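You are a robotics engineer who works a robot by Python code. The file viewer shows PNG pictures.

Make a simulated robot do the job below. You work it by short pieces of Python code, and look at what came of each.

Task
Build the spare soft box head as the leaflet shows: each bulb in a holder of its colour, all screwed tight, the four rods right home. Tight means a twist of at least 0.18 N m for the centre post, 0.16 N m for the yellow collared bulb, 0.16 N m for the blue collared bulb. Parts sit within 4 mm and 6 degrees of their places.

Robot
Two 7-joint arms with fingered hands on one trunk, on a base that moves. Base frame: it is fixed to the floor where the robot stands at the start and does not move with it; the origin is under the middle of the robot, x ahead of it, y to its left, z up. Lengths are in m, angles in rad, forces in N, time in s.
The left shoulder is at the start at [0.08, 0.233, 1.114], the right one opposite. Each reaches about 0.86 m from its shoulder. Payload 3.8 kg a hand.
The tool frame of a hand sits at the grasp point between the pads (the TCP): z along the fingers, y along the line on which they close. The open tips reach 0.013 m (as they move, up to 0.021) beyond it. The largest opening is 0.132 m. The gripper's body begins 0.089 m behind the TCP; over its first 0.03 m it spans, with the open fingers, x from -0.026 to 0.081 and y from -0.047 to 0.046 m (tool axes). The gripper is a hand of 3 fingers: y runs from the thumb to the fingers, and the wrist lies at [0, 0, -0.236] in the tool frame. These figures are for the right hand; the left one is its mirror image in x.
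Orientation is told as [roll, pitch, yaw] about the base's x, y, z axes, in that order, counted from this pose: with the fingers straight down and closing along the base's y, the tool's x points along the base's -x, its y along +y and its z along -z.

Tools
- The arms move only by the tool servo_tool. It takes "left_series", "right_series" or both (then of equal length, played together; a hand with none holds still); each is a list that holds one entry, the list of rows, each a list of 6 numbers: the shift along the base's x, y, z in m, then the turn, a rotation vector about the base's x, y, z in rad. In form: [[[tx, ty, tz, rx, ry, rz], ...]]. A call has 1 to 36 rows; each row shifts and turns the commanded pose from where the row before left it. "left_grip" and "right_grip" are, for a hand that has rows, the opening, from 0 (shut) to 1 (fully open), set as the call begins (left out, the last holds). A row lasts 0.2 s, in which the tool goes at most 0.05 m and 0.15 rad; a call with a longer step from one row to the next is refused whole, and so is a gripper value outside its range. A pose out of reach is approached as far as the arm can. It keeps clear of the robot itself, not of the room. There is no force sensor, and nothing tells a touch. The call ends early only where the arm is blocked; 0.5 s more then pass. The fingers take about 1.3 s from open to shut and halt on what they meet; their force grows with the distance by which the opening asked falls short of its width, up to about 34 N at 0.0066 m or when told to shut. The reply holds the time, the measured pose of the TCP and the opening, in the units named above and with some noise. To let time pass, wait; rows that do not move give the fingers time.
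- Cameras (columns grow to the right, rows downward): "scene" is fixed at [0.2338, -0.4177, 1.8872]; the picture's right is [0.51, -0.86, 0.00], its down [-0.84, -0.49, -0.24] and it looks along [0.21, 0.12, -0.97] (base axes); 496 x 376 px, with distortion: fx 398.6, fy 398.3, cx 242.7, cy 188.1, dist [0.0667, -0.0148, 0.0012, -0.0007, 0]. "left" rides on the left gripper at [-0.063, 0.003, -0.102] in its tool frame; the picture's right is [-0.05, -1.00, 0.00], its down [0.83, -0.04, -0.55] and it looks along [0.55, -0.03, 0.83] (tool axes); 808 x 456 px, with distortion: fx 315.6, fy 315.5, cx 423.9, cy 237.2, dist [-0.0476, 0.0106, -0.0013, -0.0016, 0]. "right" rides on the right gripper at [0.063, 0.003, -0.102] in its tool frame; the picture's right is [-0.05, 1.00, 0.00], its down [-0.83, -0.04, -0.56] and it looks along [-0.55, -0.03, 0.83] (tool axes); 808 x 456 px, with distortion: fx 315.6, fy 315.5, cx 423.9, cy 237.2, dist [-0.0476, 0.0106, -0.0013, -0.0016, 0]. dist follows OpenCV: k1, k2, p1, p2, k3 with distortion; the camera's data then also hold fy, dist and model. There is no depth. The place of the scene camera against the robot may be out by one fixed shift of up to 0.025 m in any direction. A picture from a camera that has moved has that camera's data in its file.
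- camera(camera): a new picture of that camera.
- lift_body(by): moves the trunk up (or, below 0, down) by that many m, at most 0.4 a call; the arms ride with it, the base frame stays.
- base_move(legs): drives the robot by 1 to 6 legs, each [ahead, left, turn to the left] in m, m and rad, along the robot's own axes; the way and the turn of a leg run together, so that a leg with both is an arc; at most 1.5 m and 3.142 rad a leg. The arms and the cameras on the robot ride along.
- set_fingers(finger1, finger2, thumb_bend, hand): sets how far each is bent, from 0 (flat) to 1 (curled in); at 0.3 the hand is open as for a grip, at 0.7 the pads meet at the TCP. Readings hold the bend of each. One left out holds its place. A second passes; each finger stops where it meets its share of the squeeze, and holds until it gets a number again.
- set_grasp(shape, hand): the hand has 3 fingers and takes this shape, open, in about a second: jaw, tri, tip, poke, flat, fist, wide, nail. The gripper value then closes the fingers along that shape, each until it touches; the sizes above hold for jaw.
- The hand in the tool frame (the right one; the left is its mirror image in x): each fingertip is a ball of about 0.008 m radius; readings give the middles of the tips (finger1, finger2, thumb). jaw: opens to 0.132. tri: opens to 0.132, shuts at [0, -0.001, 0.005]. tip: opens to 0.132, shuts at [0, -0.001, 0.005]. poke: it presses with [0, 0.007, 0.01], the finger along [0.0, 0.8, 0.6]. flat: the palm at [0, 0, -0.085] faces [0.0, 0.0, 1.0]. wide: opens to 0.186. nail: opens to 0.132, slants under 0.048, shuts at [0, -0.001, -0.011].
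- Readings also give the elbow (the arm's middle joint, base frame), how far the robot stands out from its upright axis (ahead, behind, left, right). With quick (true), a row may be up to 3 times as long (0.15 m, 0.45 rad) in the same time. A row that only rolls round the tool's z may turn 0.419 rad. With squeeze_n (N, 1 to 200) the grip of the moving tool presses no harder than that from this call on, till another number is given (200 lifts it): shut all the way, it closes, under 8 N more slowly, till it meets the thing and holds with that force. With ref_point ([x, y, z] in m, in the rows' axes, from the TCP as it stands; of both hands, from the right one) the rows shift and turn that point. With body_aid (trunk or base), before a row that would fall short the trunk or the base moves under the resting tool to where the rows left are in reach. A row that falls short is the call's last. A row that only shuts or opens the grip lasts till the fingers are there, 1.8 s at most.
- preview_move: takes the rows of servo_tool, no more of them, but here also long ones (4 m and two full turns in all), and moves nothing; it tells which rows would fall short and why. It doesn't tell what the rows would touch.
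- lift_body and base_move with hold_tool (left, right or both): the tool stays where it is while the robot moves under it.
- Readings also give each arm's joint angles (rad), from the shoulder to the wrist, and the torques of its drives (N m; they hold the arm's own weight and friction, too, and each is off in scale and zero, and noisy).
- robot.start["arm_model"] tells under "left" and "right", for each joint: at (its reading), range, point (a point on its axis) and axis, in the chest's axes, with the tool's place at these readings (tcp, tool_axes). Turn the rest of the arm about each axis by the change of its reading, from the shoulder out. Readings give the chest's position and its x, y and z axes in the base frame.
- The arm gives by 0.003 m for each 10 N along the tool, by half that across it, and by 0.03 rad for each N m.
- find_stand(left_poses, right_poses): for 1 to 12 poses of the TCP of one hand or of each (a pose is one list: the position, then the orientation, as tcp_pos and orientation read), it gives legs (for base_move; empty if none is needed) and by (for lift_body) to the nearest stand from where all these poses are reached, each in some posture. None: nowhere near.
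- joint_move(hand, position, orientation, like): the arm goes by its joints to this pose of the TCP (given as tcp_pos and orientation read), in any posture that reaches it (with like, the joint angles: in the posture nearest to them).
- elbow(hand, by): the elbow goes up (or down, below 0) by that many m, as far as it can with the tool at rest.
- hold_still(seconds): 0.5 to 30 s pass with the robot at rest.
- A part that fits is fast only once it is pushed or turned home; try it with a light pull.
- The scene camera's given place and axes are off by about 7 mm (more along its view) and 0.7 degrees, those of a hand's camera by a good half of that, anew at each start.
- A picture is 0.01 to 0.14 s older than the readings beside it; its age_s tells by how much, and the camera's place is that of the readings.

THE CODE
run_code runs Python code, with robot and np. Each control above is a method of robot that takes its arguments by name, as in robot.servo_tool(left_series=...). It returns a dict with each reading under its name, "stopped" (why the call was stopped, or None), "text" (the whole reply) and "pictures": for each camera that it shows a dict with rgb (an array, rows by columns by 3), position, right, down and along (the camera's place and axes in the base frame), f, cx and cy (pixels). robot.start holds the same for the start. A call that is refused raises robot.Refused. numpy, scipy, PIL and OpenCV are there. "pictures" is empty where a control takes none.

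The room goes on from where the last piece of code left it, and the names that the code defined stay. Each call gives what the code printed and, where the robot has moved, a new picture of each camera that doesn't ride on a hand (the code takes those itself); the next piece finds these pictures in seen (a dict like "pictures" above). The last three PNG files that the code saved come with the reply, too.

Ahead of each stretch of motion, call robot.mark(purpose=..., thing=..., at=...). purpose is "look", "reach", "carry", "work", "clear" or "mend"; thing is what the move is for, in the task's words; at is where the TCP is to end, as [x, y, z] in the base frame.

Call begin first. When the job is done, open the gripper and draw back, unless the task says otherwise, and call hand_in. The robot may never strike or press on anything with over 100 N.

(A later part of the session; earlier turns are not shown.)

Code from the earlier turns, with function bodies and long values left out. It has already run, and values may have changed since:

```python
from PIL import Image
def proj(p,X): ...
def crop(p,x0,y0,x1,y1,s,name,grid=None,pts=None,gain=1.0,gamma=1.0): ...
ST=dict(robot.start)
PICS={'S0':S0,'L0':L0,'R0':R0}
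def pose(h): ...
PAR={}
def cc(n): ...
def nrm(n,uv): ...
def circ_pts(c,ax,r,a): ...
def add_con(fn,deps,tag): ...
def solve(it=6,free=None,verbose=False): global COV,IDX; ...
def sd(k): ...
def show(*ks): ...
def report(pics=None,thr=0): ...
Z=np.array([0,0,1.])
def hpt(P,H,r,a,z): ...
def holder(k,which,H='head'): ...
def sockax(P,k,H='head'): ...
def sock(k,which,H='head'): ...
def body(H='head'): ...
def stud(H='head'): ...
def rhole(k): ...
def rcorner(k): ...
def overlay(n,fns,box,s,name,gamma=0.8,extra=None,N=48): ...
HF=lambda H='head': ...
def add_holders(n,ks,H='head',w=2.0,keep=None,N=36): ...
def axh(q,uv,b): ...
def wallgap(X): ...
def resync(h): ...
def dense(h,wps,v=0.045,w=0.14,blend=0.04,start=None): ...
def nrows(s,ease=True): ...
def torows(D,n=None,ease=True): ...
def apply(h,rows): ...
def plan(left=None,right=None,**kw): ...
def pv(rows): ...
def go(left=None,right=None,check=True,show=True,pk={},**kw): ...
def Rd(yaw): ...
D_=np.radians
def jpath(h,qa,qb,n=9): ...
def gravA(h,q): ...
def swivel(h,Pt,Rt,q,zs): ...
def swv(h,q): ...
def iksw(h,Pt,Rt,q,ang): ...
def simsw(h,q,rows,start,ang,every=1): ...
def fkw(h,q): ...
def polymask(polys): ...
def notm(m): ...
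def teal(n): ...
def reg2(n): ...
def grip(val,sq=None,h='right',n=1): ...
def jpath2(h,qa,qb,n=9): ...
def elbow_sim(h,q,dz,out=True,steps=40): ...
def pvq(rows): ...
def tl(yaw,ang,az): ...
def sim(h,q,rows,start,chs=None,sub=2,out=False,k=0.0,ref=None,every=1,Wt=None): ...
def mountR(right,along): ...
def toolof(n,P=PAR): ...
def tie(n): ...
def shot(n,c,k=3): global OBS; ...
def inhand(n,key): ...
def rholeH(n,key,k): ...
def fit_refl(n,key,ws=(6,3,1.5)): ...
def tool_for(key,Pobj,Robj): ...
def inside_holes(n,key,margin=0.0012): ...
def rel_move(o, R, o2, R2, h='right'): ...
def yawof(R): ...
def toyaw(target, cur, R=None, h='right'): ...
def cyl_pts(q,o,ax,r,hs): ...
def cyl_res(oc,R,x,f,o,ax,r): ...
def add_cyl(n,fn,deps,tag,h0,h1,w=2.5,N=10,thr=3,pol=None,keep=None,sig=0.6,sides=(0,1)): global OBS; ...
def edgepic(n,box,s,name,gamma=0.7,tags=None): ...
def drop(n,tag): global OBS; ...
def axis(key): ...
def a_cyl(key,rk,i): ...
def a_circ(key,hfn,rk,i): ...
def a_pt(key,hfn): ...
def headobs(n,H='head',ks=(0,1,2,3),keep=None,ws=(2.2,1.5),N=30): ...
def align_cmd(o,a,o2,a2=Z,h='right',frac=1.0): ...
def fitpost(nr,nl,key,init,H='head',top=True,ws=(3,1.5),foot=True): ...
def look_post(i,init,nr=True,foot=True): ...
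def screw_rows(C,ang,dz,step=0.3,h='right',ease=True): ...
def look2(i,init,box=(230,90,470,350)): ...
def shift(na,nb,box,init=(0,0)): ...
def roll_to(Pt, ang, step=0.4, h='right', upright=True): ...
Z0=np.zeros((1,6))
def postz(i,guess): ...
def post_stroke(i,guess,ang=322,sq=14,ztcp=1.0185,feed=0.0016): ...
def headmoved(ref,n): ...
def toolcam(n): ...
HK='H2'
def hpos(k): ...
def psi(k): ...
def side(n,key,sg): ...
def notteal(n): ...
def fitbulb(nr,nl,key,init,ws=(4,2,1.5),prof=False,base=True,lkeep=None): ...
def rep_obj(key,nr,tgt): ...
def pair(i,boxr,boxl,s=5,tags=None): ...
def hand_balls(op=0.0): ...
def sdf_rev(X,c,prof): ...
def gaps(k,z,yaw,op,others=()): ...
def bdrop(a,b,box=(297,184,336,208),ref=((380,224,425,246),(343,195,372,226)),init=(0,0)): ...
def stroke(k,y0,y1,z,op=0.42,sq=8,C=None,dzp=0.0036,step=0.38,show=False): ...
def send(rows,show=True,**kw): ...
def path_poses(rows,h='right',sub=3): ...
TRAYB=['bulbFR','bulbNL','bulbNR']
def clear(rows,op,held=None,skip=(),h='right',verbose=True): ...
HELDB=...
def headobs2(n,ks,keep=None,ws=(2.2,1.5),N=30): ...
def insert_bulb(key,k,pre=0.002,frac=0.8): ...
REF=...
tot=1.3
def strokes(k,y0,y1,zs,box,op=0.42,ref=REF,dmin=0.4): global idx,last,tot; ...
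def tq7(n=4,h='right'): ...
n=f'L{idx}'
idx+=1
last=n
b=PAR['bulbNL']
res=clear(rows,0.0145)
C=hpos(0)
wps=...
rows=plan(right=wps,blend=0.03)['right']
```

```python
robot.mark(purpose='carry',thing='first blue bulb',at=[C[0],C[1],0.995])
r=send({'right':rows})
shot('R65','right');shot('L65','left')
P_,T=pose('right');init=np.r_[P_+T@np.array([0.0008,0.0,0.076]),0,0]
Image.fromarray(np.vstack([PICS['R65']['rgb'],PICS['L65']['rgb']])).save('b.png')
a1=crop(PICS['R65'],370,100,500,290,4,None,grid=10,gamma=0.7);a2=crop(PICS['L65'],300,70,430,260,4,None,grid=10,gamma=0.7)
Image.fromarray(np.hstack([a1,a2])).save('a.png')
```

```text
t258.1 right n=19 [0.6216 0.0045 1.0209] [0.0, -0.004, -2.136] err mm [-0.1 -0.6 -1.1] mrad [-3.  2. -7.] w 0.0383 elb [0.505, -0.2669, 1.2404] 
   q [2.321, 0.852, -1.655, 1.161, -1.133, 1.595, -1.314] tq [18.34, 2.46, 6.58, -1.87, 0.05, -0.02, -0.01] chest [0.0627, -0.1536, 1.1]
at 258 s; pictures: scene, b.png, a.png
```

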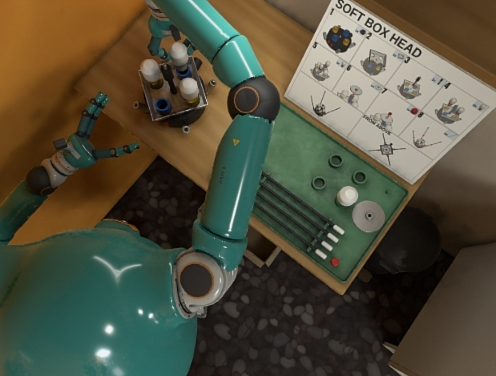

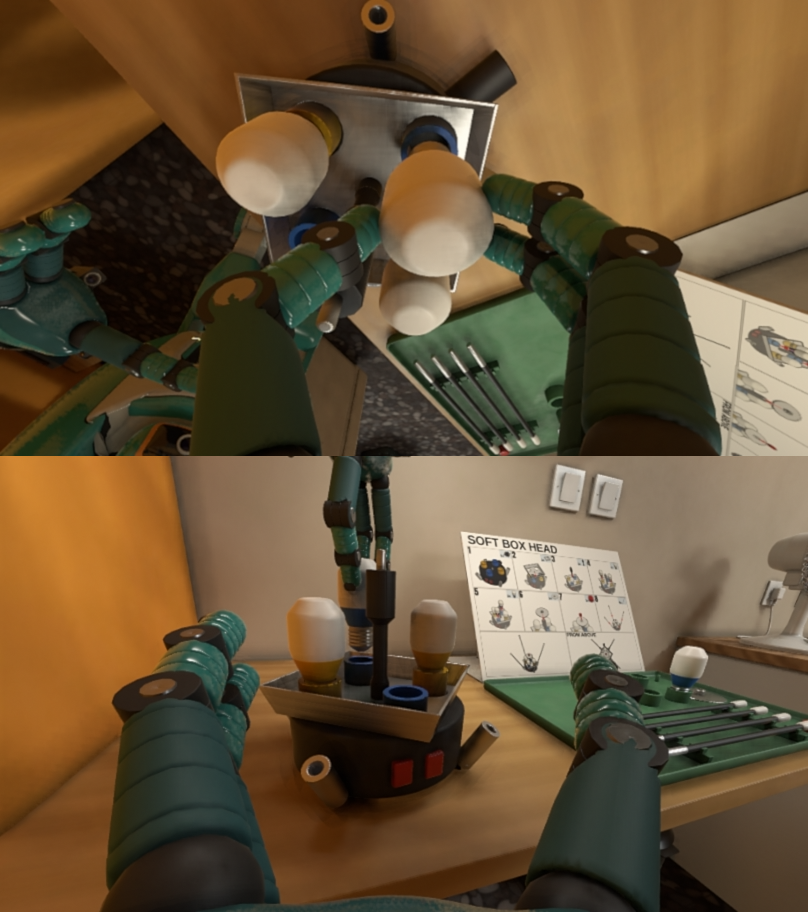

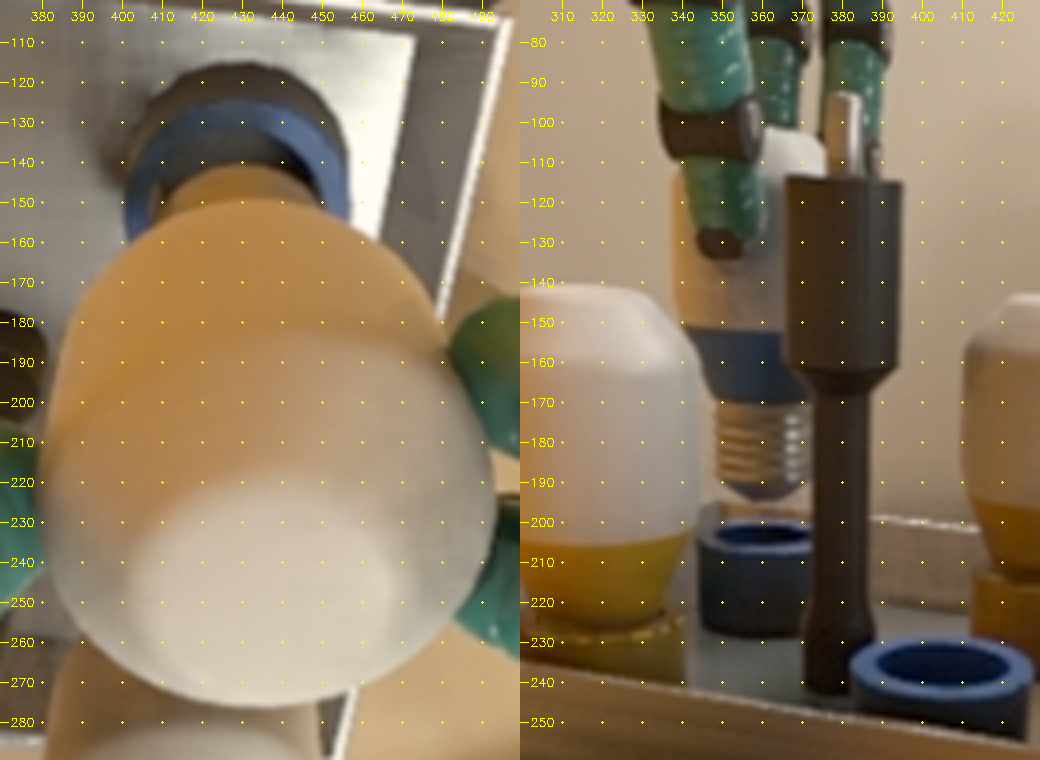

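```python
kr=notteal('R65')
headobs2('R65',(0,),keep=lambda uv,X:kr(uv,X)&(uv[:,1]<143),N=48)
headobs2('L65',(0,2),keep=lambda uv,X:(uv[:,0]<370)|(uv[:,0]>384))
print(PAR['pic_R65'],PAR['pic_L65'])
fitbulb('R65','L65','b65',init,lkeep=lambda uv,X:(uv[:,0]<364))
rep_obj('b65','R65',hpos(0))
pair(65,(370,100,500,290),(320,90,440,250),5)
```

```text
[ 8.74342451e-04  4.44806465e-04  8.31298736e-05 -1.28795494e-04
  1.02869475e-04  8.63656042e-04] [ 0.00043872 -0.00053288 -0.00073082  0.00159087 -0.00129949  0.00039292]
b65 off mm [ 0.2 -0.2  9.7] tilt [ 0.014 -0.014] sd [0.3 0.2 0.1 4.5 3.8] | in tool [ 1.2  0.  75.7] [-0.008  0.02  -1.   ] tool-cmd [-0.3 -0.9 -0.9]
at 258 s; pictures: a.png
```

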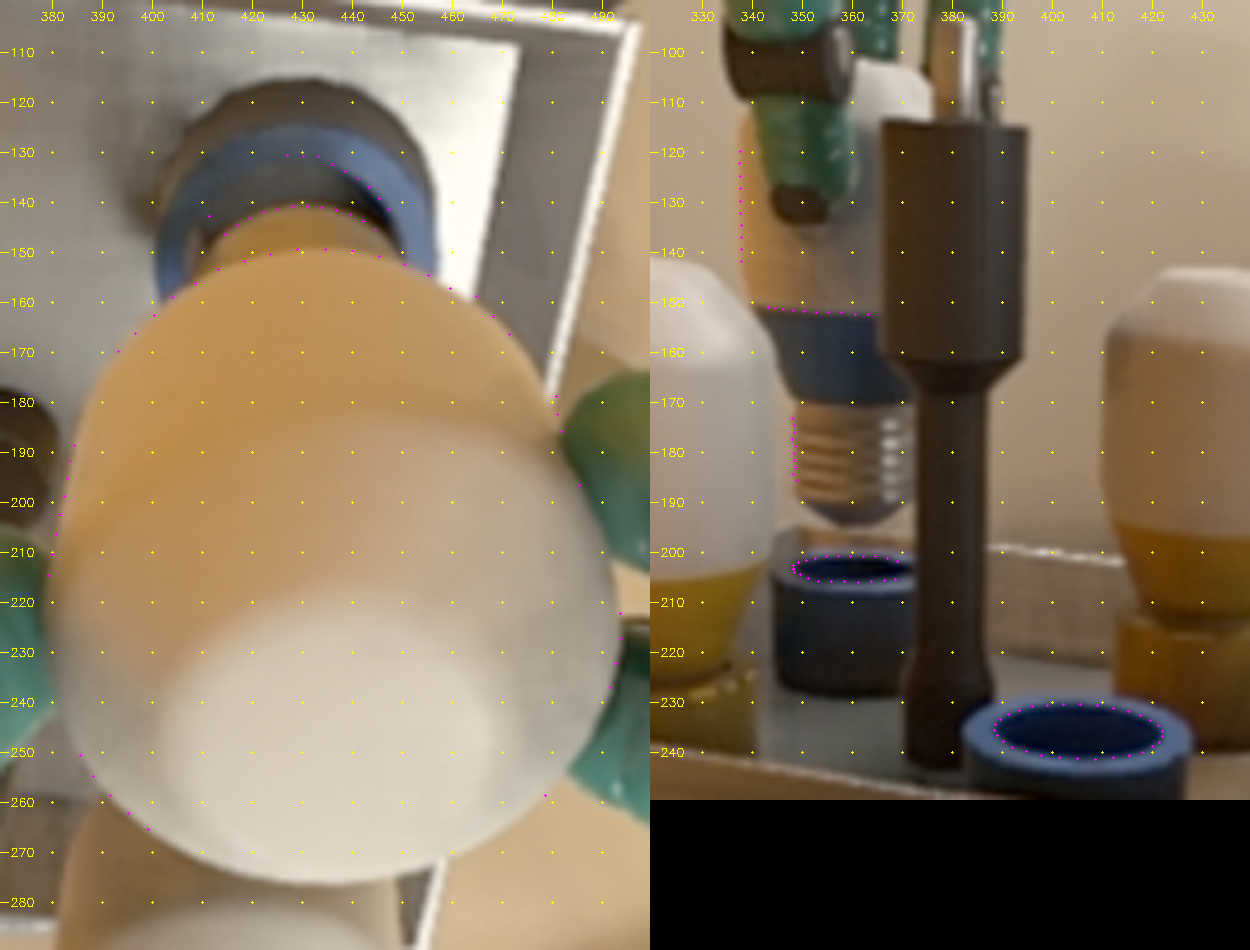

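```python
rows=insert_bulb('b65',0,frac=0.5)
r=send({'right':rows})
shot('R66','right');shot('L66','left')
a1=crop(PICS['R66'],370,100,500,290,4,None,grid=10,gamma=0.7);a2=crop(PICS['L66'],300,70,430,260,4,None,grid=10,gamma=0.7)
Image.fromarray(np.hstack([a1,a2])).save('a.png')
C=hpos(0)
rows=screw_rows(C,D_(-99),-0.0005,step=0.35)
res=clear(rows,0.0);pv({'right':rows})
```

```text
{'post': (np.float64(9.2), 4.7), 'b1': (np.float64(15.8), 4.7), 'b3': (np.float64(45.0), 4.3), 'bulbNR': (np.float64(481.7), 4.7)}
t259.3 right n=5 [0.6186 0.0063 0.9978] [0.016, 0.005, -2.135] err mm [-2.3  0.5  3.5] mrad [ 3. -9. -6.] w 0.0383 elb [0.5095, -0.2719, 1.229] 
   q [2.288, 0.86, -1.662, 1.216, -1.164, 1.543, -1.283] tq [14.01, 2.22, 5.02, -0.76, 0.24, -0.12, 0.04] chest [0.0622, -0.1538, 1.1002]
{'post': (np.float64(4.9), 5.7), 'b1': (np.float64(15.1), 0.7), 'b3': (np.float64(11.8), 4.3), 'bulbNR': (np.float64(465.5), 4.3)}
preview 6 rows: every row is in reach
at 259 s; pictures: scene, a.png
```

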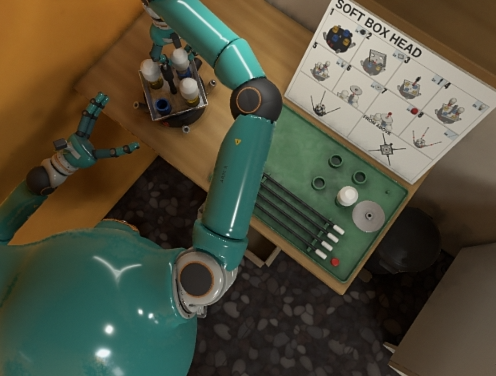

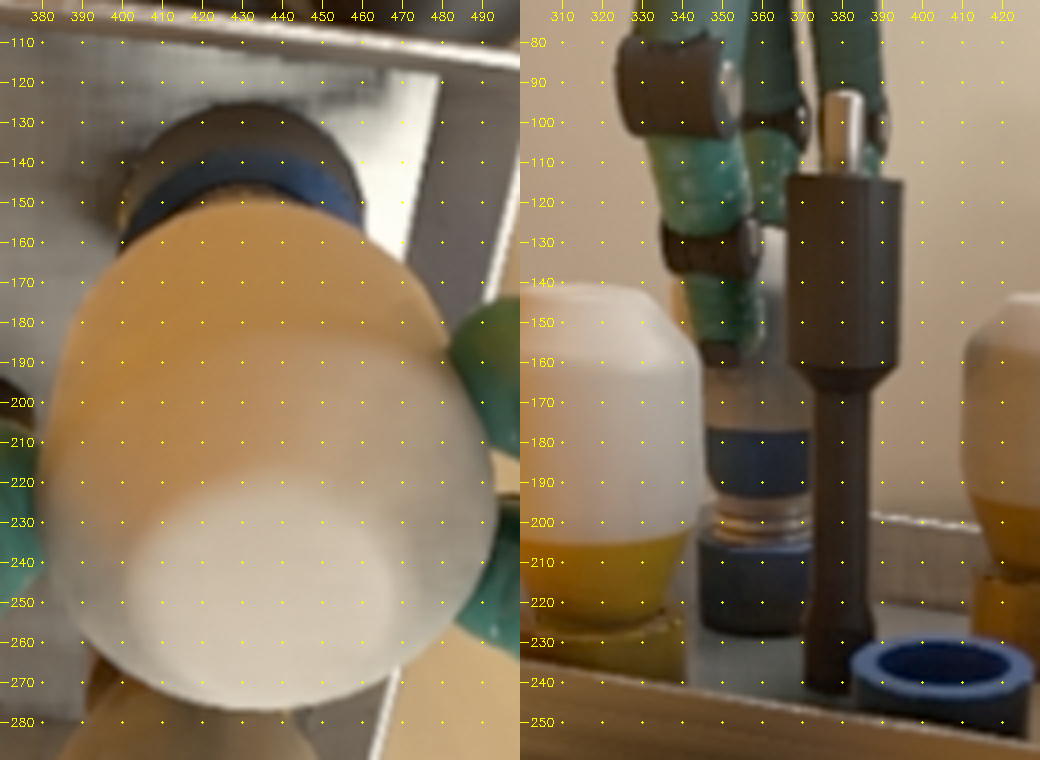

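```python
robot.mark(purpose='work',thing='first blue bulb',at=[C[0],C[1],0.988])
r=send({'right':rows})
shot('L67','left')
BX0=(349,170,369,196);REF0=((383,226,428,248),(418,186,446,212))
d=bdrop('L66','L67',box=BX0,ref=REF0,init=(0,1))
crop(PICS['L67'],300,70,430,260,4,'a.png',grid=10,gamma=0.7)
```

```text
t260.9 right n=6 [0.6224 0.0066 0.9966] [0.01, -0.005, 2.424] err mm [-0.1  0.9  2.8] mrad [ 2.  2. -2.] w 0.0386 elb [0.4951, -0.2643, 1.2475] 
   q [2.402, 0.831, -1.881, 1.182, -0.99, 1.457, 0.365] tq [14.93, 1.52, 3.88, -1.23, 0.76, 0.38, 0.08] chest [0.0635, -0.1545, 1.0984]
bulb [-0.17  1.13] ref [-0.295  0.05 ] rel px [0.12 1.08]
at 261 s; pictures: scene, a.png
```

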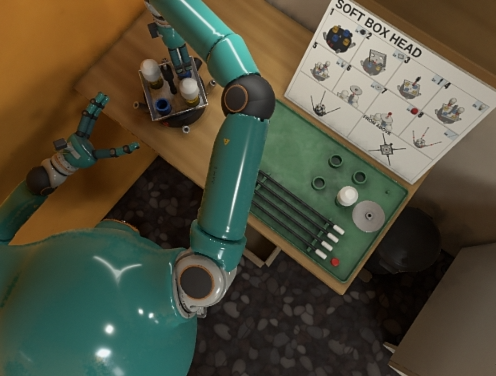

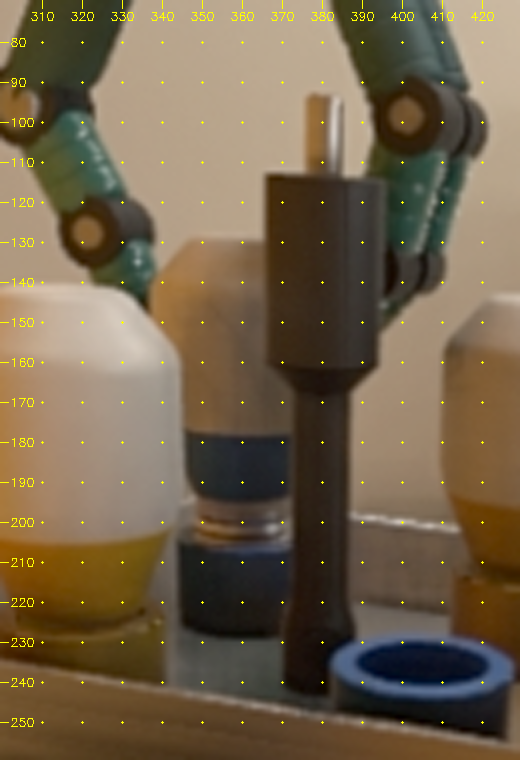

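```python
print(min((np.round(gaps(0,0.988,y,0.008,[1,3])[1]*1000,1),y) for y in range(137,244,2)))
def strokes(k,y0,y1,zs,box,op=0.42,ref=REF,dmin=0.4,sq=9):
    global idx,last,tot
    for z in zs:
        t=stroke(k,y0,y1,z,op=op,sq=sq)
        n=f'L{idx}';idx+=1;shot(n,'left');bx=(box[0],int(box[1]+tot),box[2],int(box[3]+tot))
        d=bdrop(last,n,box=bx,ref=ref,init=(0,1));last=n;tot+=d[1]
        if t>0.17 or d[1]<dmin: print('stop: torque',t,'drop',d[1]);break
    print('total px',tot)
idx=68;last='L67';tot=1.0
BX0=(350,169,369,191)
strokes(0,243,138,[0.9955-0.00065*i for i in range(5)],BX0,op=0.40,ref=REF0)
crop(PICS[last],300,70,430,260,4,'a.png',grid=10,gamma=0.7)
```

```text
(np.float64(2.4), 153)
t 265.8 P [0.6217 0.0054 0.9936] err [ 0.   0.3 -0.9] mrad [ 2.  2. -7.] w 0.0374 J7 free 0.06 J7 0.08 tq [17.83, 3.22, 4.81, -2.34, 0.09, 0.83] q [2.402, 0.838, -1.897, 1.208, -0.988, 1.429, 0.391]
bulb [-0.41  0.44] ref [ 0.39  -0.395] rel px [-0.8   0.84]
t 271.3 P [0.6214 0.0071 0.9933] err [-0.3  2.  -0.5] mrad [ 4. -1. -5.] w 0.0381 J7 free 0.06 J7 0.05 tq [18.05, 3.9, 5.07, -2.45, -0.34, 0.76] q [2.386, 0.84, -1.88, 1.211, -1.004, 1.429, 0.396]
bulb [0.08 1.25] ref [0.05  0.175] rel px [0.03 1.08]
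t 276.5 P [0.6213 0.0055 0.9916] err [-0.4  0.4 -1.6] mrad [ 4. -2. -7.] w 0.038 J7 free -0.06 J7 0.09 tq [17.28, 2.21, 5.28, -1.84, 0.69, 0.62] q [2.409, 0.84, -1.915, 1.216, -0.983, 1.414, 0.393]
bulb [-0.04  1.04] ref [0.24  0.195] rel px [-0.28  0.84]
t 281.4 P [0.6216 0.0052 0.9909] err [-0.1  0.1 -1.6] mrad [ 2. -2. -6.] w 0.0382 J7 free -0.05 J7 0.1 tq [18.1, 2.25, 6.06, -1.66, 0.7, 0.52] q [2.402, 0.846, -1.881, 1.215, -1.005, 1.435, 0.4]
bulb [-0.07  0.82] ref [-0.04  -0.065] rel px [-0.03  0.88]
t 286.7 P [0.6221 0.0045 0.99  ] err [ 0.4 -0.6 -1.9] mrad [-0. -5. -6.] w 0.038 J7 free 0.07 J7 0.08 tq [18.25, 1.9, 6.32, -1.72, 0.97, 0.4] q [2.396, 0.843, -1.888, 1.216, -1.004, 1.426, 0.4]
bulb [0.21 1.47] ref [-0.015  0.335] rel px [0.22 1.14]
total px 5.7749999999999995
at 287 s; pictures: scene, a.png
```

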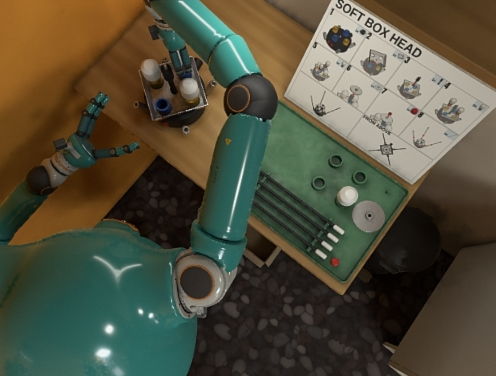

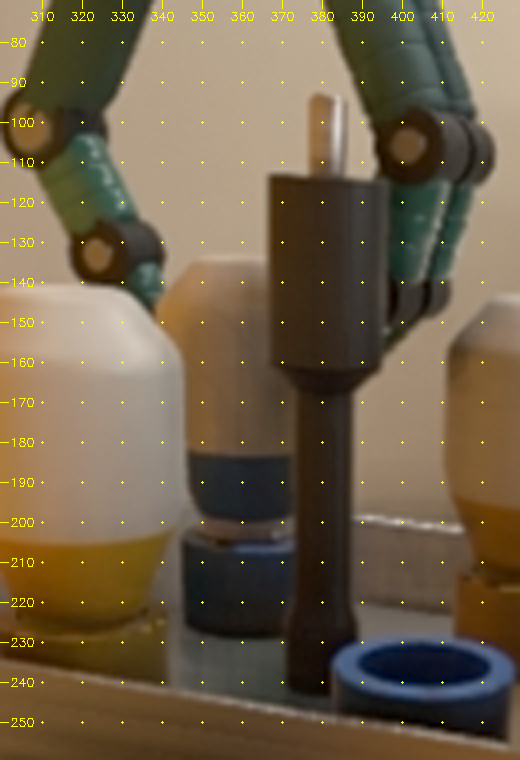

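```python
strokes(0,243,138,[0.9923,0.9918,0.9913,0.9908,0.9905,0.9905],BX0,op=0.40,ref=REF0)
crop(PICS[last],300,70,430,260,4,'a.png',grid=10,gamma=0.7)
```

```text
t 292.0 P [0.6219 0.0041 0.9902] err [ 0.2 -1.  -1. ] mrad [ 3.  1. -7.] w 0.0384 J7 free -0.07 J7 0.07 tq [18.0, 1.46, 6.0, -1.74, 0.91, 0.31] q [2.382, 0.845, -1.866, 1.213, -1.014, 1.436, 0.405]
bulb [0.3 0.8] ref [ 0.    -0.225] rel px [0.3  1.03]
t 297.3 P [0.623  0.0057 0.9902] err [ 1.3  0.6 -0.6] mrad [  3.  -1. -13.] w 0.0385 J7 free 0.05 J7 0.09 tq [18.5, 2.24, 6.26, -1.29, 0.81, 0.27] q [2.37, 0.845, -1.857, 1.215, -1.026, 1.435, 0.414]
bulb [0.01 0.29] ref [ 0.125 -0.695] rel px [-0.12  0.99]
t 302.2 P [0.6223 0.0059 0.9904] err [0.6 0.8 0.1] mrad [-0.  1. -9.] w 0.0385 J7 free 0.01 J7 0.02 tq [18.51, 2.44, 5.85, -1.75, 0.39, 0.53] q [2.374, 0.846, -1.854, 1.215, -1.026, 1.442, 0.41]
bulb [0.14 1.87] ref [0.145 0.895] rel px [-0.    0.98]
t 307.5 P [0.6224 0.005  0.989 ] err [ 0.7 -0.1 -0.8] mrad [ -3.  -1. -14.] w 0.0389 J7 free 0.06 J7 0.1 tq [17.58, 1.43, 6.02, -1.82, 0.98, 0.42] q [2.388, 0.841, -1.883, 1.215, -1.009, 1.429, 0.408]
bulb [-0.13  1.37] ref [-0.09   0.355] rel px [-0.04  1.02]
t 312.9 P [0.6213 0.0065 0.9898] err [-0.4  1.4  0.3] mrad [-0.  1.  1.] w 0.0386 J7 free -0.03 J7 0.17 tq [17.26, 3.51, 5.44, -2.05, -0.14, 0.45] q [2.372, 0.843, -1.861, 1.216, -1.021, 1.435, 0.401]
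bulb [ 0.5  -0.96] ref [ 0.065 -1.595] rel px [0.44 0.64]
t 318.3 P [0.6208 0.0049 0.9885] err [-0.9 -0.2 -1. ] mrad [-1. -1. -2.] w 0.0373 J7 free 0.02 J7 0.19 tq [16.9, 2.2, 5.79, -1.83, 0.65, 0.3] q [2.384, 0.843, -1.873, 1.218, -1.014, 1.431, 0.4]
bulb [-0.04  1.07] ref [-0.235  0.95 ] rel px [0.2  0.12]
stop: torque 0.19 drop 0.1200000000000001
total px 10.530000000000001
at 318 s; pictures: scene, a.png
```

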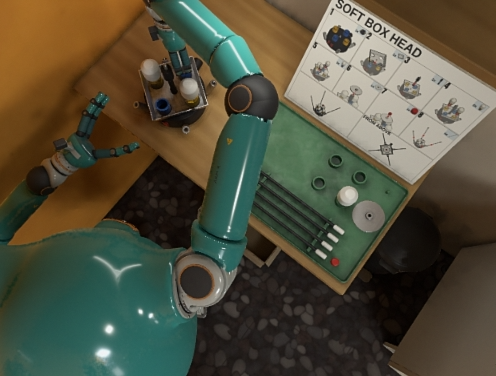

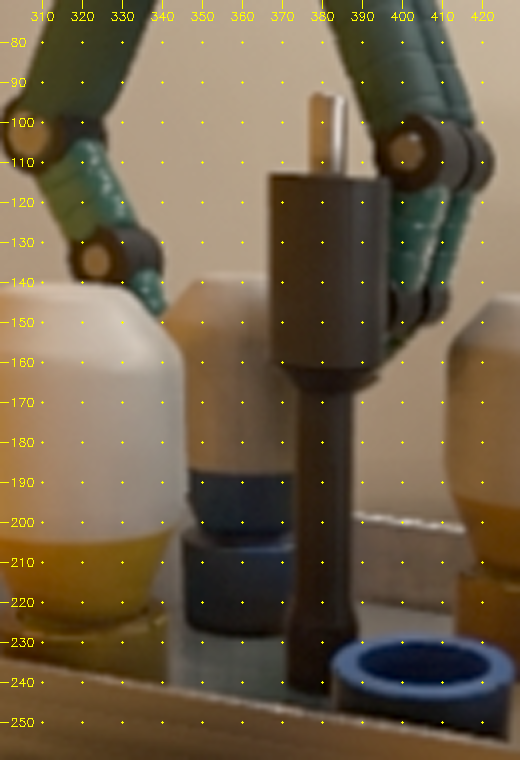

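```python
t=stroke(0,172,158,0.989,op=0.39,sq=16,dzp=0.0,step=0.12)
tq7(2)
n=f'L{idx}';idx+=1;shot(n,'left');bdrop(last,n,box=(350,179,369,201),ref=REF0);last=n
print(ST['right_fingertips'],ST['right_bend'])
print('head vs leaflet',shift('L63',last,(383,226,428,248)),shift('L63',last,(300,285,335,330)),shift('L63',last,(470,260,505,310)),shift('L63',last,(470,80,560,200)))
```

```text
t 322.5 P [0.6203 0.0052 0.9881] err [-1.4  0.1 -0.9] mrad [-2. -5.  8.] w 0.0367 J7 free -0.05 J7 0.45 tq [19.49, 3.63, 6.57, -2.02, 0.56, 0.38] q [2.344, 0.852, -1.799, 1.22, -1.068, 1.466, 0.065]
t 323.0 tq mean [19.24  3.09  6.68 -2.3   0.45  0.49  0.38] J7 [0.37 0.38] yaw err [8. 8.]
bulb [-0.   -0.34] ref [ 0.21  -0.295] rel px [-0.21 -0.05]
[[0.0131, 0.0265, 0.0048], [-0.0118, 0.0258, 0.0053], [0.0004, -0.0273, 0.0031]] [0.59, 0.6, 0.59]
head vs leaflet [ 0.37 -0.17] [-0.42 -0.64] [0.92 0.24] [0.21 0.  ]
at 323 s; pictures: scene
```

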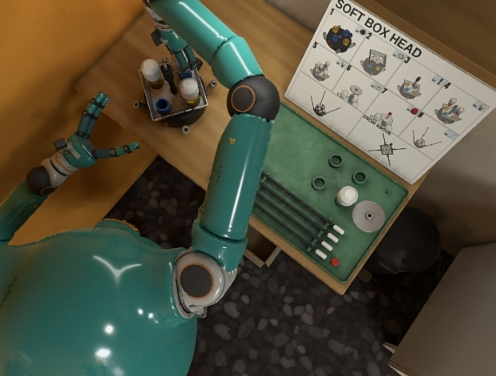

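```python
C0=hpos(0);C3=hpos(3);H=np.array(PAR[HK][:2]);mid=H+((C0[:2]+C3[:2])/2-H)/np.linalg.norm((C0[:2]+C3[:2])/2-H)*0.064
wps=[((C0[0],C0[1],1.028),Rd(D_(165)),0.02),((mid[0],mid[1],1.034),Rd(D_(142)),0.025),((C3[0],C3[1],1.028),Rd(D_(112)),0.025),((C3[0],C3[1],0.989),Rd(D_(107)),0.016)]
rows=plan(right=wps,blend=0.014,w=0.2)['right'];print(len(rows))
rows=plan(right=wps,blend=0.014)['right'];print(len(rows))
PLACED=[0,1,3]
res=clear(rows,0.008)
ok=pv({'right':rows})
```

```text
10
12
{'post': (np.float64(19.4), 0.0), 'b0': (np.float64(5.4), 0.0), 'b1': (np.float64(42.2), 0.7), 'b3': (np.float64(5.0), 0.0), 'bulbNR': (np.float64(398.6), 11.7)}
preview 12 rows: every row is in reach
at 323 s; pictures: scene
```

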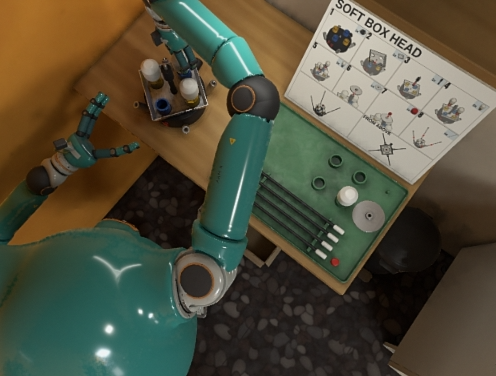

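```python
robot.mark(purpose='reach',thing='second yellow bulb',at=[C3[0],C3[1],0.989])
r=send({'right':np.vstack([Z0,rows])},right_grip=0.41)
assert not r['stopped']
robot.mark(purpose='work',thing='second yellow bulb',at=[C3[0],C3[1],0.989])
r=send({'right':np.vstack([Z0,screw_rows(C3,D_(-12),0,step=0.11)])},right_grip=0,squeeze_n=15)
tq7(1)
n=f'L{idx}';idx+=1;shot(n,'left');last=n
crop(PICS[last],260,60,500,300,3.5,'a.png',grid=10,gamma=0.7)
```

```text
t326.9 right n=13 [ 0.5691 -0.0515  0.989 ] [-0.002, -0.002, 1.862] err mm [-0.9  1.4  0. ] mrad [ 2. -1. -6.] w 0.0529 elb [0.4876, -0.3325, 1.2837] 
   q [2.539, 1.049, -1.995, 1.634, -0.998, 1.312, 1.093] tq [14.81, 0.55, 6.24, -2.44, 0.05, 0.13, 0.03] chest [0.0632, -0.1537, 1.0983]
t329.4 right n=4 [ 0.5692 -0.0535  0.9891] [-0.001, -0.001, 1.662] err mm [-0.8 -0.6  0.1] mrad [ 1. -1.  4.] w 0.0356 elb [0.4862, -0.3357, 1.284] 
   q [2.555, 1.044, -2.018, 1.634, -0.986, 1.302, 1.283] tq [16.9, 0.47, 7.51, -1.9, 0.91, 0.0, 0.42] chest [0.0636, -0.1536, 1.0982]
t 329.7 tq mean [ 1.624e+01  5.500e-01  7.380e+00 -2.110e+00  9.400e-01  1.000e-02
  4.100e-01] J7 [0.41] yaw err [2.]
at 330 s; pictures: scene, a.png
```

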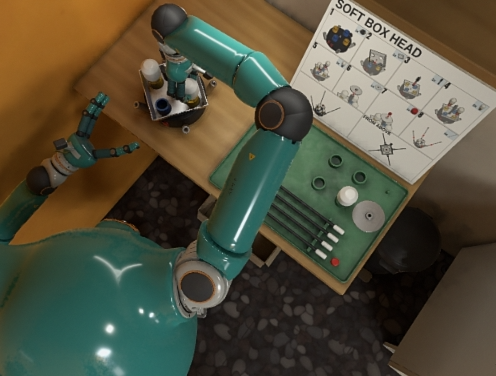

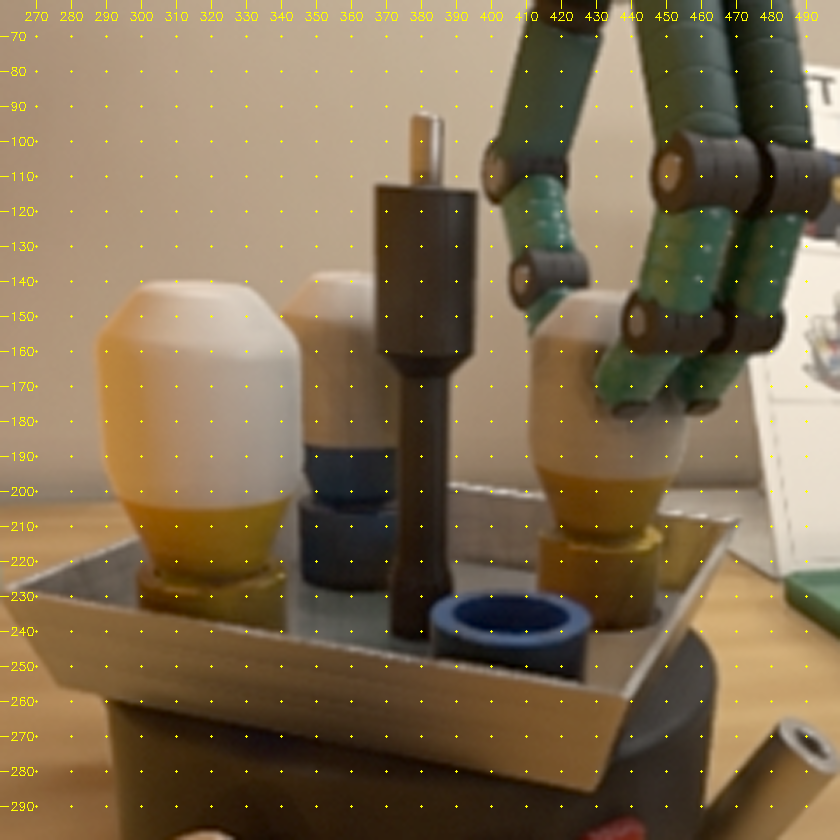

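```python
b=PAR['bulbNR'];C=hpos(3)
wps=[((C[0],C[1],1.04),Rd(D_(105)),0.025),((0.565,-0.22,1.06),Rd(D_(150))),((b[0],b[1],1.03),Rd(D_(208))),((b[0],b[1],0.965),Rd(D_(215)),0.03)]
rows=plan(right=wps,blend=0.035)['right'];print(len(rows))
res=clear(rows,0.012)
if pv({'right':rows}) and min(v[0] for v in res.values())>0.003:
    robot.mark(purpose='reach',thing='second blue bulb',at=[b[0],b[1],0.931])
    r=send({'right':np.vstack([Z0,rows])},right_grip=0.475)
    n=f'R{idx}';shot(n,'right');shot(f'L{idx}','left');idx+=1
    q=cc(n)
    pts=np.concatenate([proj(q,circ_pts(np.r_[PAR[k_][:2],z_],Z,r_,np.linspace(0,2*np.pi,40,endpoint=False))) for k_ in TRAYB for z_,r_ in [(0.933,0.0226),(0.9025,0.0226)]])
    crop(q,200,0,700,400,2,'a.png',grid=50,pts=pts,gamma=0.8);print(n)
```

```text
18
{'post': (np.float64(37.4), 0.0), 'b0': (np.float64(24.0), 0.0), 'b1': (np.float64(76.5), 0.0), 'b3': (np.float64(9.4), 0.0), 'bulbNR': (np.float64(23.3), 17.7), 'leaflet': (np.float64(154.2), 17.7)}
preview 18 rows: every row is in reach
t334.7 right n=19 [ 0.5405 -0.5259  0.965 ] [0.001, -0.001, -2.532] err mm [-2.4 -1.7  0. ] mrad [-1.  0. -1.] w 0.0625 elb [0.2695, -0.6479, 1.1794] 
   q [2.091, 2.403, -1.632, 1.995, -1.333, 1.628, -1.651] tq [0.02, -1.28, 6.99, -0.94, -0.09, -0.12, 0.06] chest [0.0638, -0.1543, 1.1015]
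R81
at 335 s; pictures: scene, a.png
```

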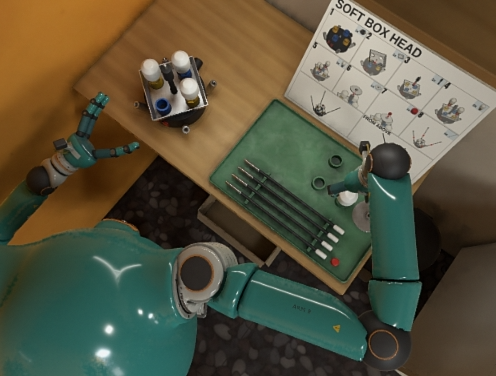

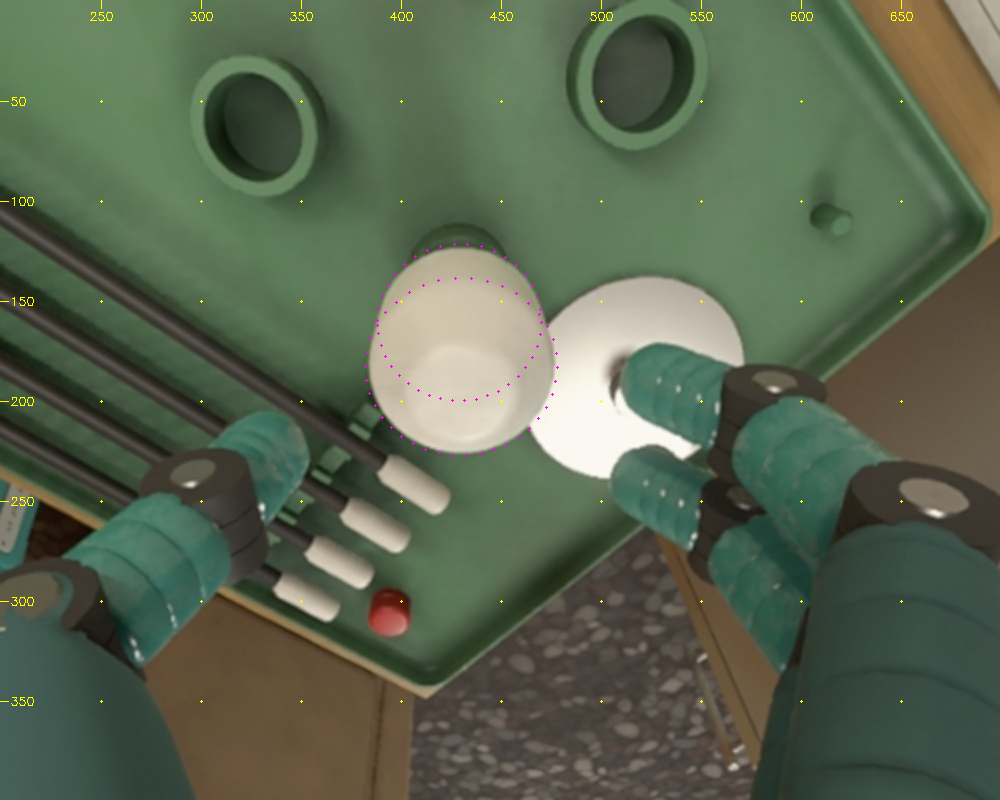

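```python
g=(b[0]+0.001,b[1]+0.001)
r=go(right=[((*g,0.931),None,0.018)])
grip(0,12)
shot(f'R{idx}','right');n=f'R{idx}';idx+=1
TRAYB.remove('bulbNR')
C=hpos(2)
wps=[((*g,0.961),None,0.012),((*g,1.02),None,0.04),((C[0]-0.008,C[1]-0.16,1.075),Rd(D_(220))),((C[0]-0.008,C[1],1.075),Rd(D_(224))),((C[0],C[1],1.04),None,0.025),((C[0],C[1],1.022),None,0.012)]
rows=plan(right=wps,blend=0.03)['right'];print(len(rows))
clear(rows,0.0,HELDB);pv({'right':rows})
crop(PICS[n],200,0,700,400,2,'a.png',grid=50,gamma=0.8)
```

```text
preview 3 rows: every row is in reach
t335.7 right n=3 [ 0.541  -0.5234  0.9304] [0.001, -0.001, -2.534] err mm [-2.9 -0.2 -0.6] mrad [-1.  0. -3.] w 0.0625 elb [0.2672, -0.6482, 1.1783] 
   q [2.056, 2.4, -1.721, 2.025, -1.368, 1.51, -1.646] tq [0.18, -0.85, 7.31, -0.82, -0.01, -0.06, -0.03] chest [0.0637, -0.1543, 1.1016]
t337.8 right n=1 [ 0.5427 -0.5249  0.9307] [0.001, 0.003, -2.537] err mm [-1.2 -1.7 -0.3] mrad [ 1. -3. -6.] w 0.036 elb [0.2705, -0.6496, 1.1814] 
   q [2.056, 2.396, -1.721, 2.018, -1.368, 1.508, -1.649] tq [-0.1, -1.63, 7.42, -1.06, 0.09, 0.01, -0.06] chest [0.0638, -0.1543, 1.1016]
   tips [[0.0115, 0.027, 0.0062], [-0.0125, 0.0261, 0.0042], [0.0006, -0.0279, 0.0036]] [0.59, 0.59, 0.59]
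20
{'post': (np.float64(8.8), 19.7), 'b0': (np.float64(58.7), 19.7), 'b1': (np.float64(33.4), 19.7), 'b3': (np.float64(30.0), 19.7), 'leaflet': (np.float64(138.4), 0.0)}
preview 20 rows: every row is in reach
at 338 s; pictures: scene, a.png
```

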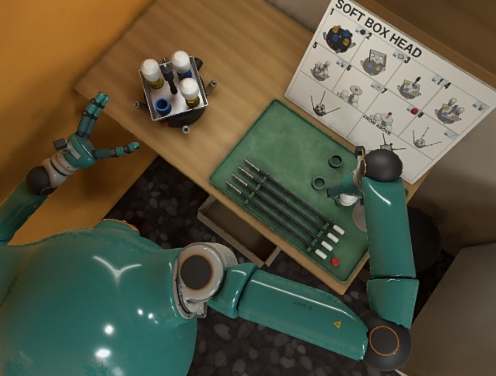

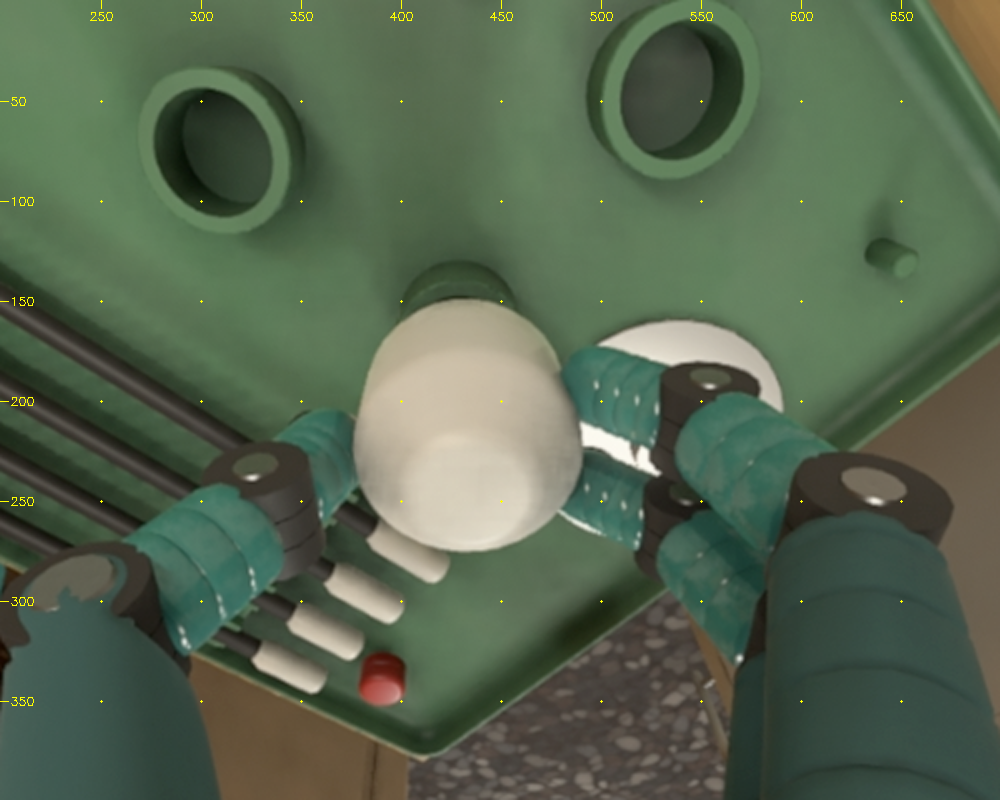

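```python
robot.mark(purpose='carry',thing='second blue bulb',at=[C[0],C[1],0.995])
r=send({'right':rows})
shot('R83','right');shot('L83','left');idx=84
P_,T=pose('right');init=np.r_[P_+T@np.array([0.0008,-0.0005,0.076]),0,0]
Image.fromarray(np.vstack([PICS['R83']['rgb'],PICS['L83']['rgb']])).save('b.png')
a1=crop(PICS['R83'],370,100,500,290,4,None,grid=10,gamma=0.7);a2=crop(PICS['L83'],340,80,470,270,4,None,grid=10,gamma=0.7)
Image.fromarray(np.hstack([a1,a2])).save('a.png')
```

```text
t342.3 right n=20 [ 0.5111 -0.0038  1.0215] [-0.001, -0.002, -2.376] err mm [-0.9 -2.5 -0.5] mrad [-1.  2. -2.] w 0.0359 elb [0.5157, -0.2971, 1.2239] 
   q [2.243, 0.944, -1.379, 1.625, -1.216, 1.651, -0.653] tq [16.98, 3.43, 8.02, -1.5, 0.06, 0.06, -0.04] chest [0.0633, -0.1539, 1.0973]
at 342 s; pictures: scene, b.png, a.png
```

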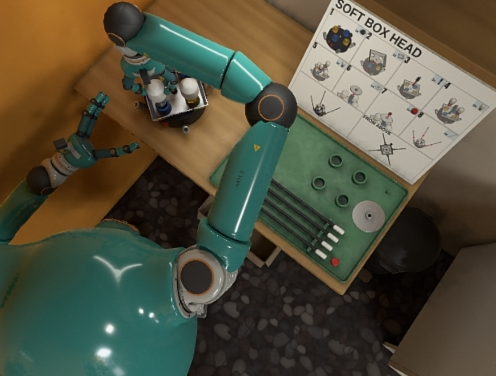

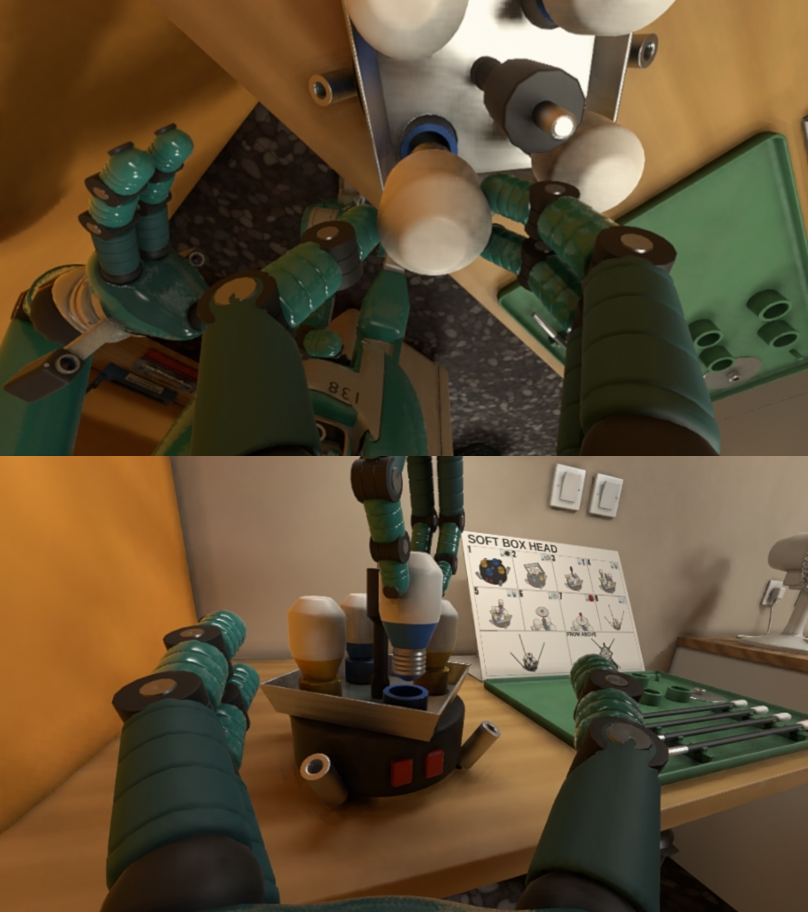

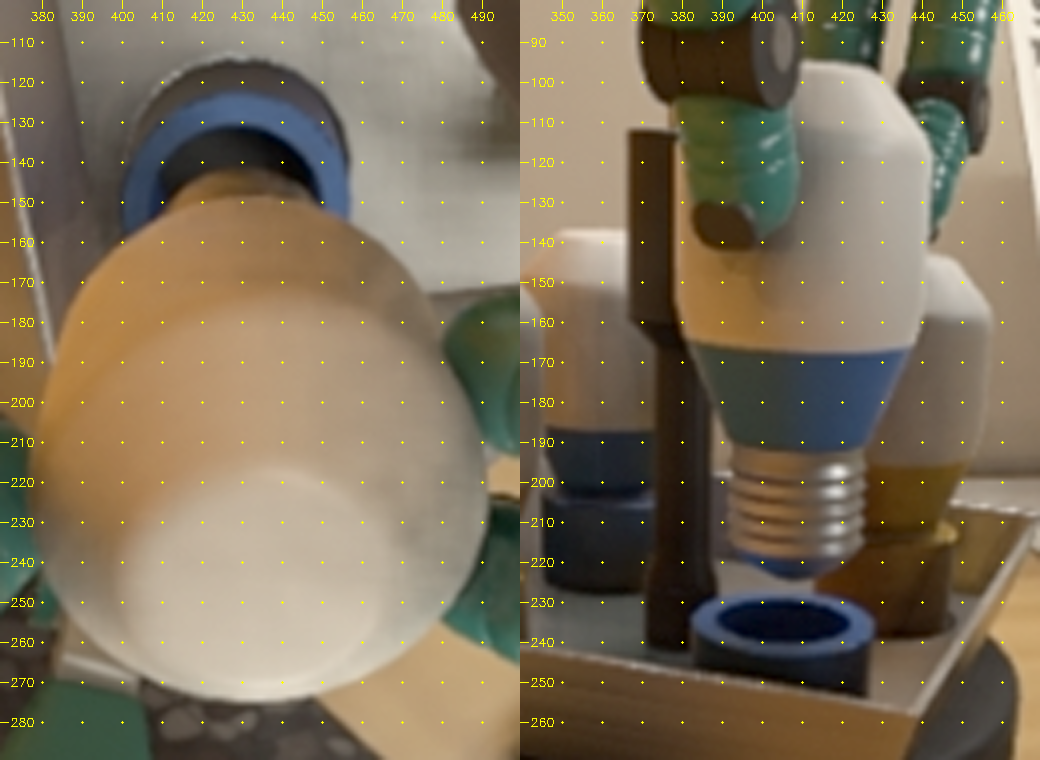

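```python
kr=notteal('R83')
headobs2('R83',(2,),keep=lambda uv,X:kr(uv,X)&(uv[:,1]<145),N=48,ws=(3,1.5))
headobs2('L83',(2,),N=48)
print(PAR['pic_R83'],PAR['pic_L83'])
fitbulb('R83','L83','b83',init,lkeep=lambda uv,X:(uv[:,1]>143)|(uv[:,0]>420))
rep_obj('b83','R83',hpos(2))
pair(83,(370,100,500,290),(350,90,470,260),5)
```

```text
[ 9.56459548e-04 -5.52280478e-04  3.40882784e-05 -2.52046956e-04
  1.29174126e-03 -3.14977652e-04] [ 0.00030455 -0.00057023 -0.00022224  0.00094829  0.0012054   0.00087061]
b83 off mm [-0.7 -1.4  9.9] tilt [0.019 0.007] sd [0.3 0.2 0.1 4.3 3.5] | in tool [ 0.2  0.  76. ] [ 0.017  0.007 -1.   ] tool-cmd [-0.7 -1.4 -0.5]
at 342 s; pictures: a.png
```

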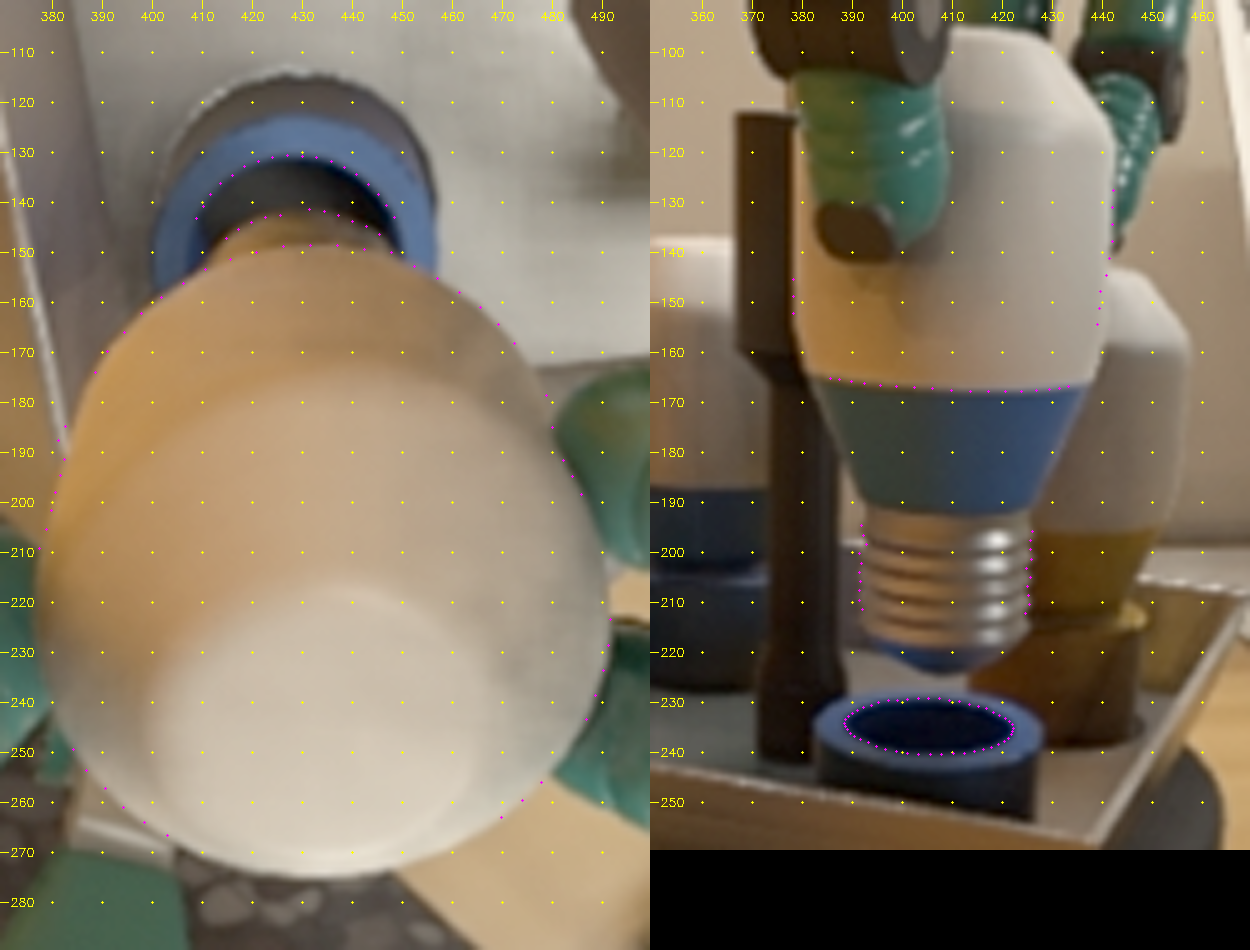

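```python
rows=insert_bulb('b83',2,frac=0.5,pre=0.0015)
r=send({'right':rows})
shot('R84','right');shot('L84','left');idx=85
a1=crop(PICS['R84'],370,100,500,290,4,None,grid=10,gamma=0.7);a2=crop(PICS['L84'],340,80,470,270,4,None,grid=10,gamma=0.7)
Image.fromarray(np.hstack([a1,a2])).save('a.png')
C=hpos(2)
rows=screw_rows(C,D_(-99),-0.0005,step=0.35)
res=clear(rows,0.0);pv({'right':rows})
print(min((np.round(gaps(2,0.989,y,0.008,[0,1,3])[1]*1000,1),y) for y in range(123,230,2)))
```

```text
{'post': (np.float64(6.9), 1.7), 'b0': (np.float64(46.7), 4.7), 'b1': (np.float64(41.6), 4.3), 'b3': (np.float64(13.7), 4.7)}
t343.5 right n=5 [ 0.5112 -0.0017  0.9975] [-0.001, 0.013, -2.378] err mm [-0.8 -1.5  2.9] mrad [ 6.  1. -4.] w 0.0366 elb [0.519, -0.2979, 1.2112] 
   q [2.203, 0.944, -1.389, 1.665, -1.26, 1.602, -0.63] tq [13.38, 2.2, 5.48, -0.81, 0.0, -0.45, 0.02] chest [0.0628, -0.1543, 1.0977]
{'post': (np.float64(5.6), 5.7), 'b0': (np.float64(48.4), 0.0), 'b1': (np.float64(15.4), 4.3), 'b3': (np.float64(11.8), 1.0)}
preview 6 rows: every row is in reach
(np.float64(3.0), 213)
at 343 s; pictures: scene, a.png
```

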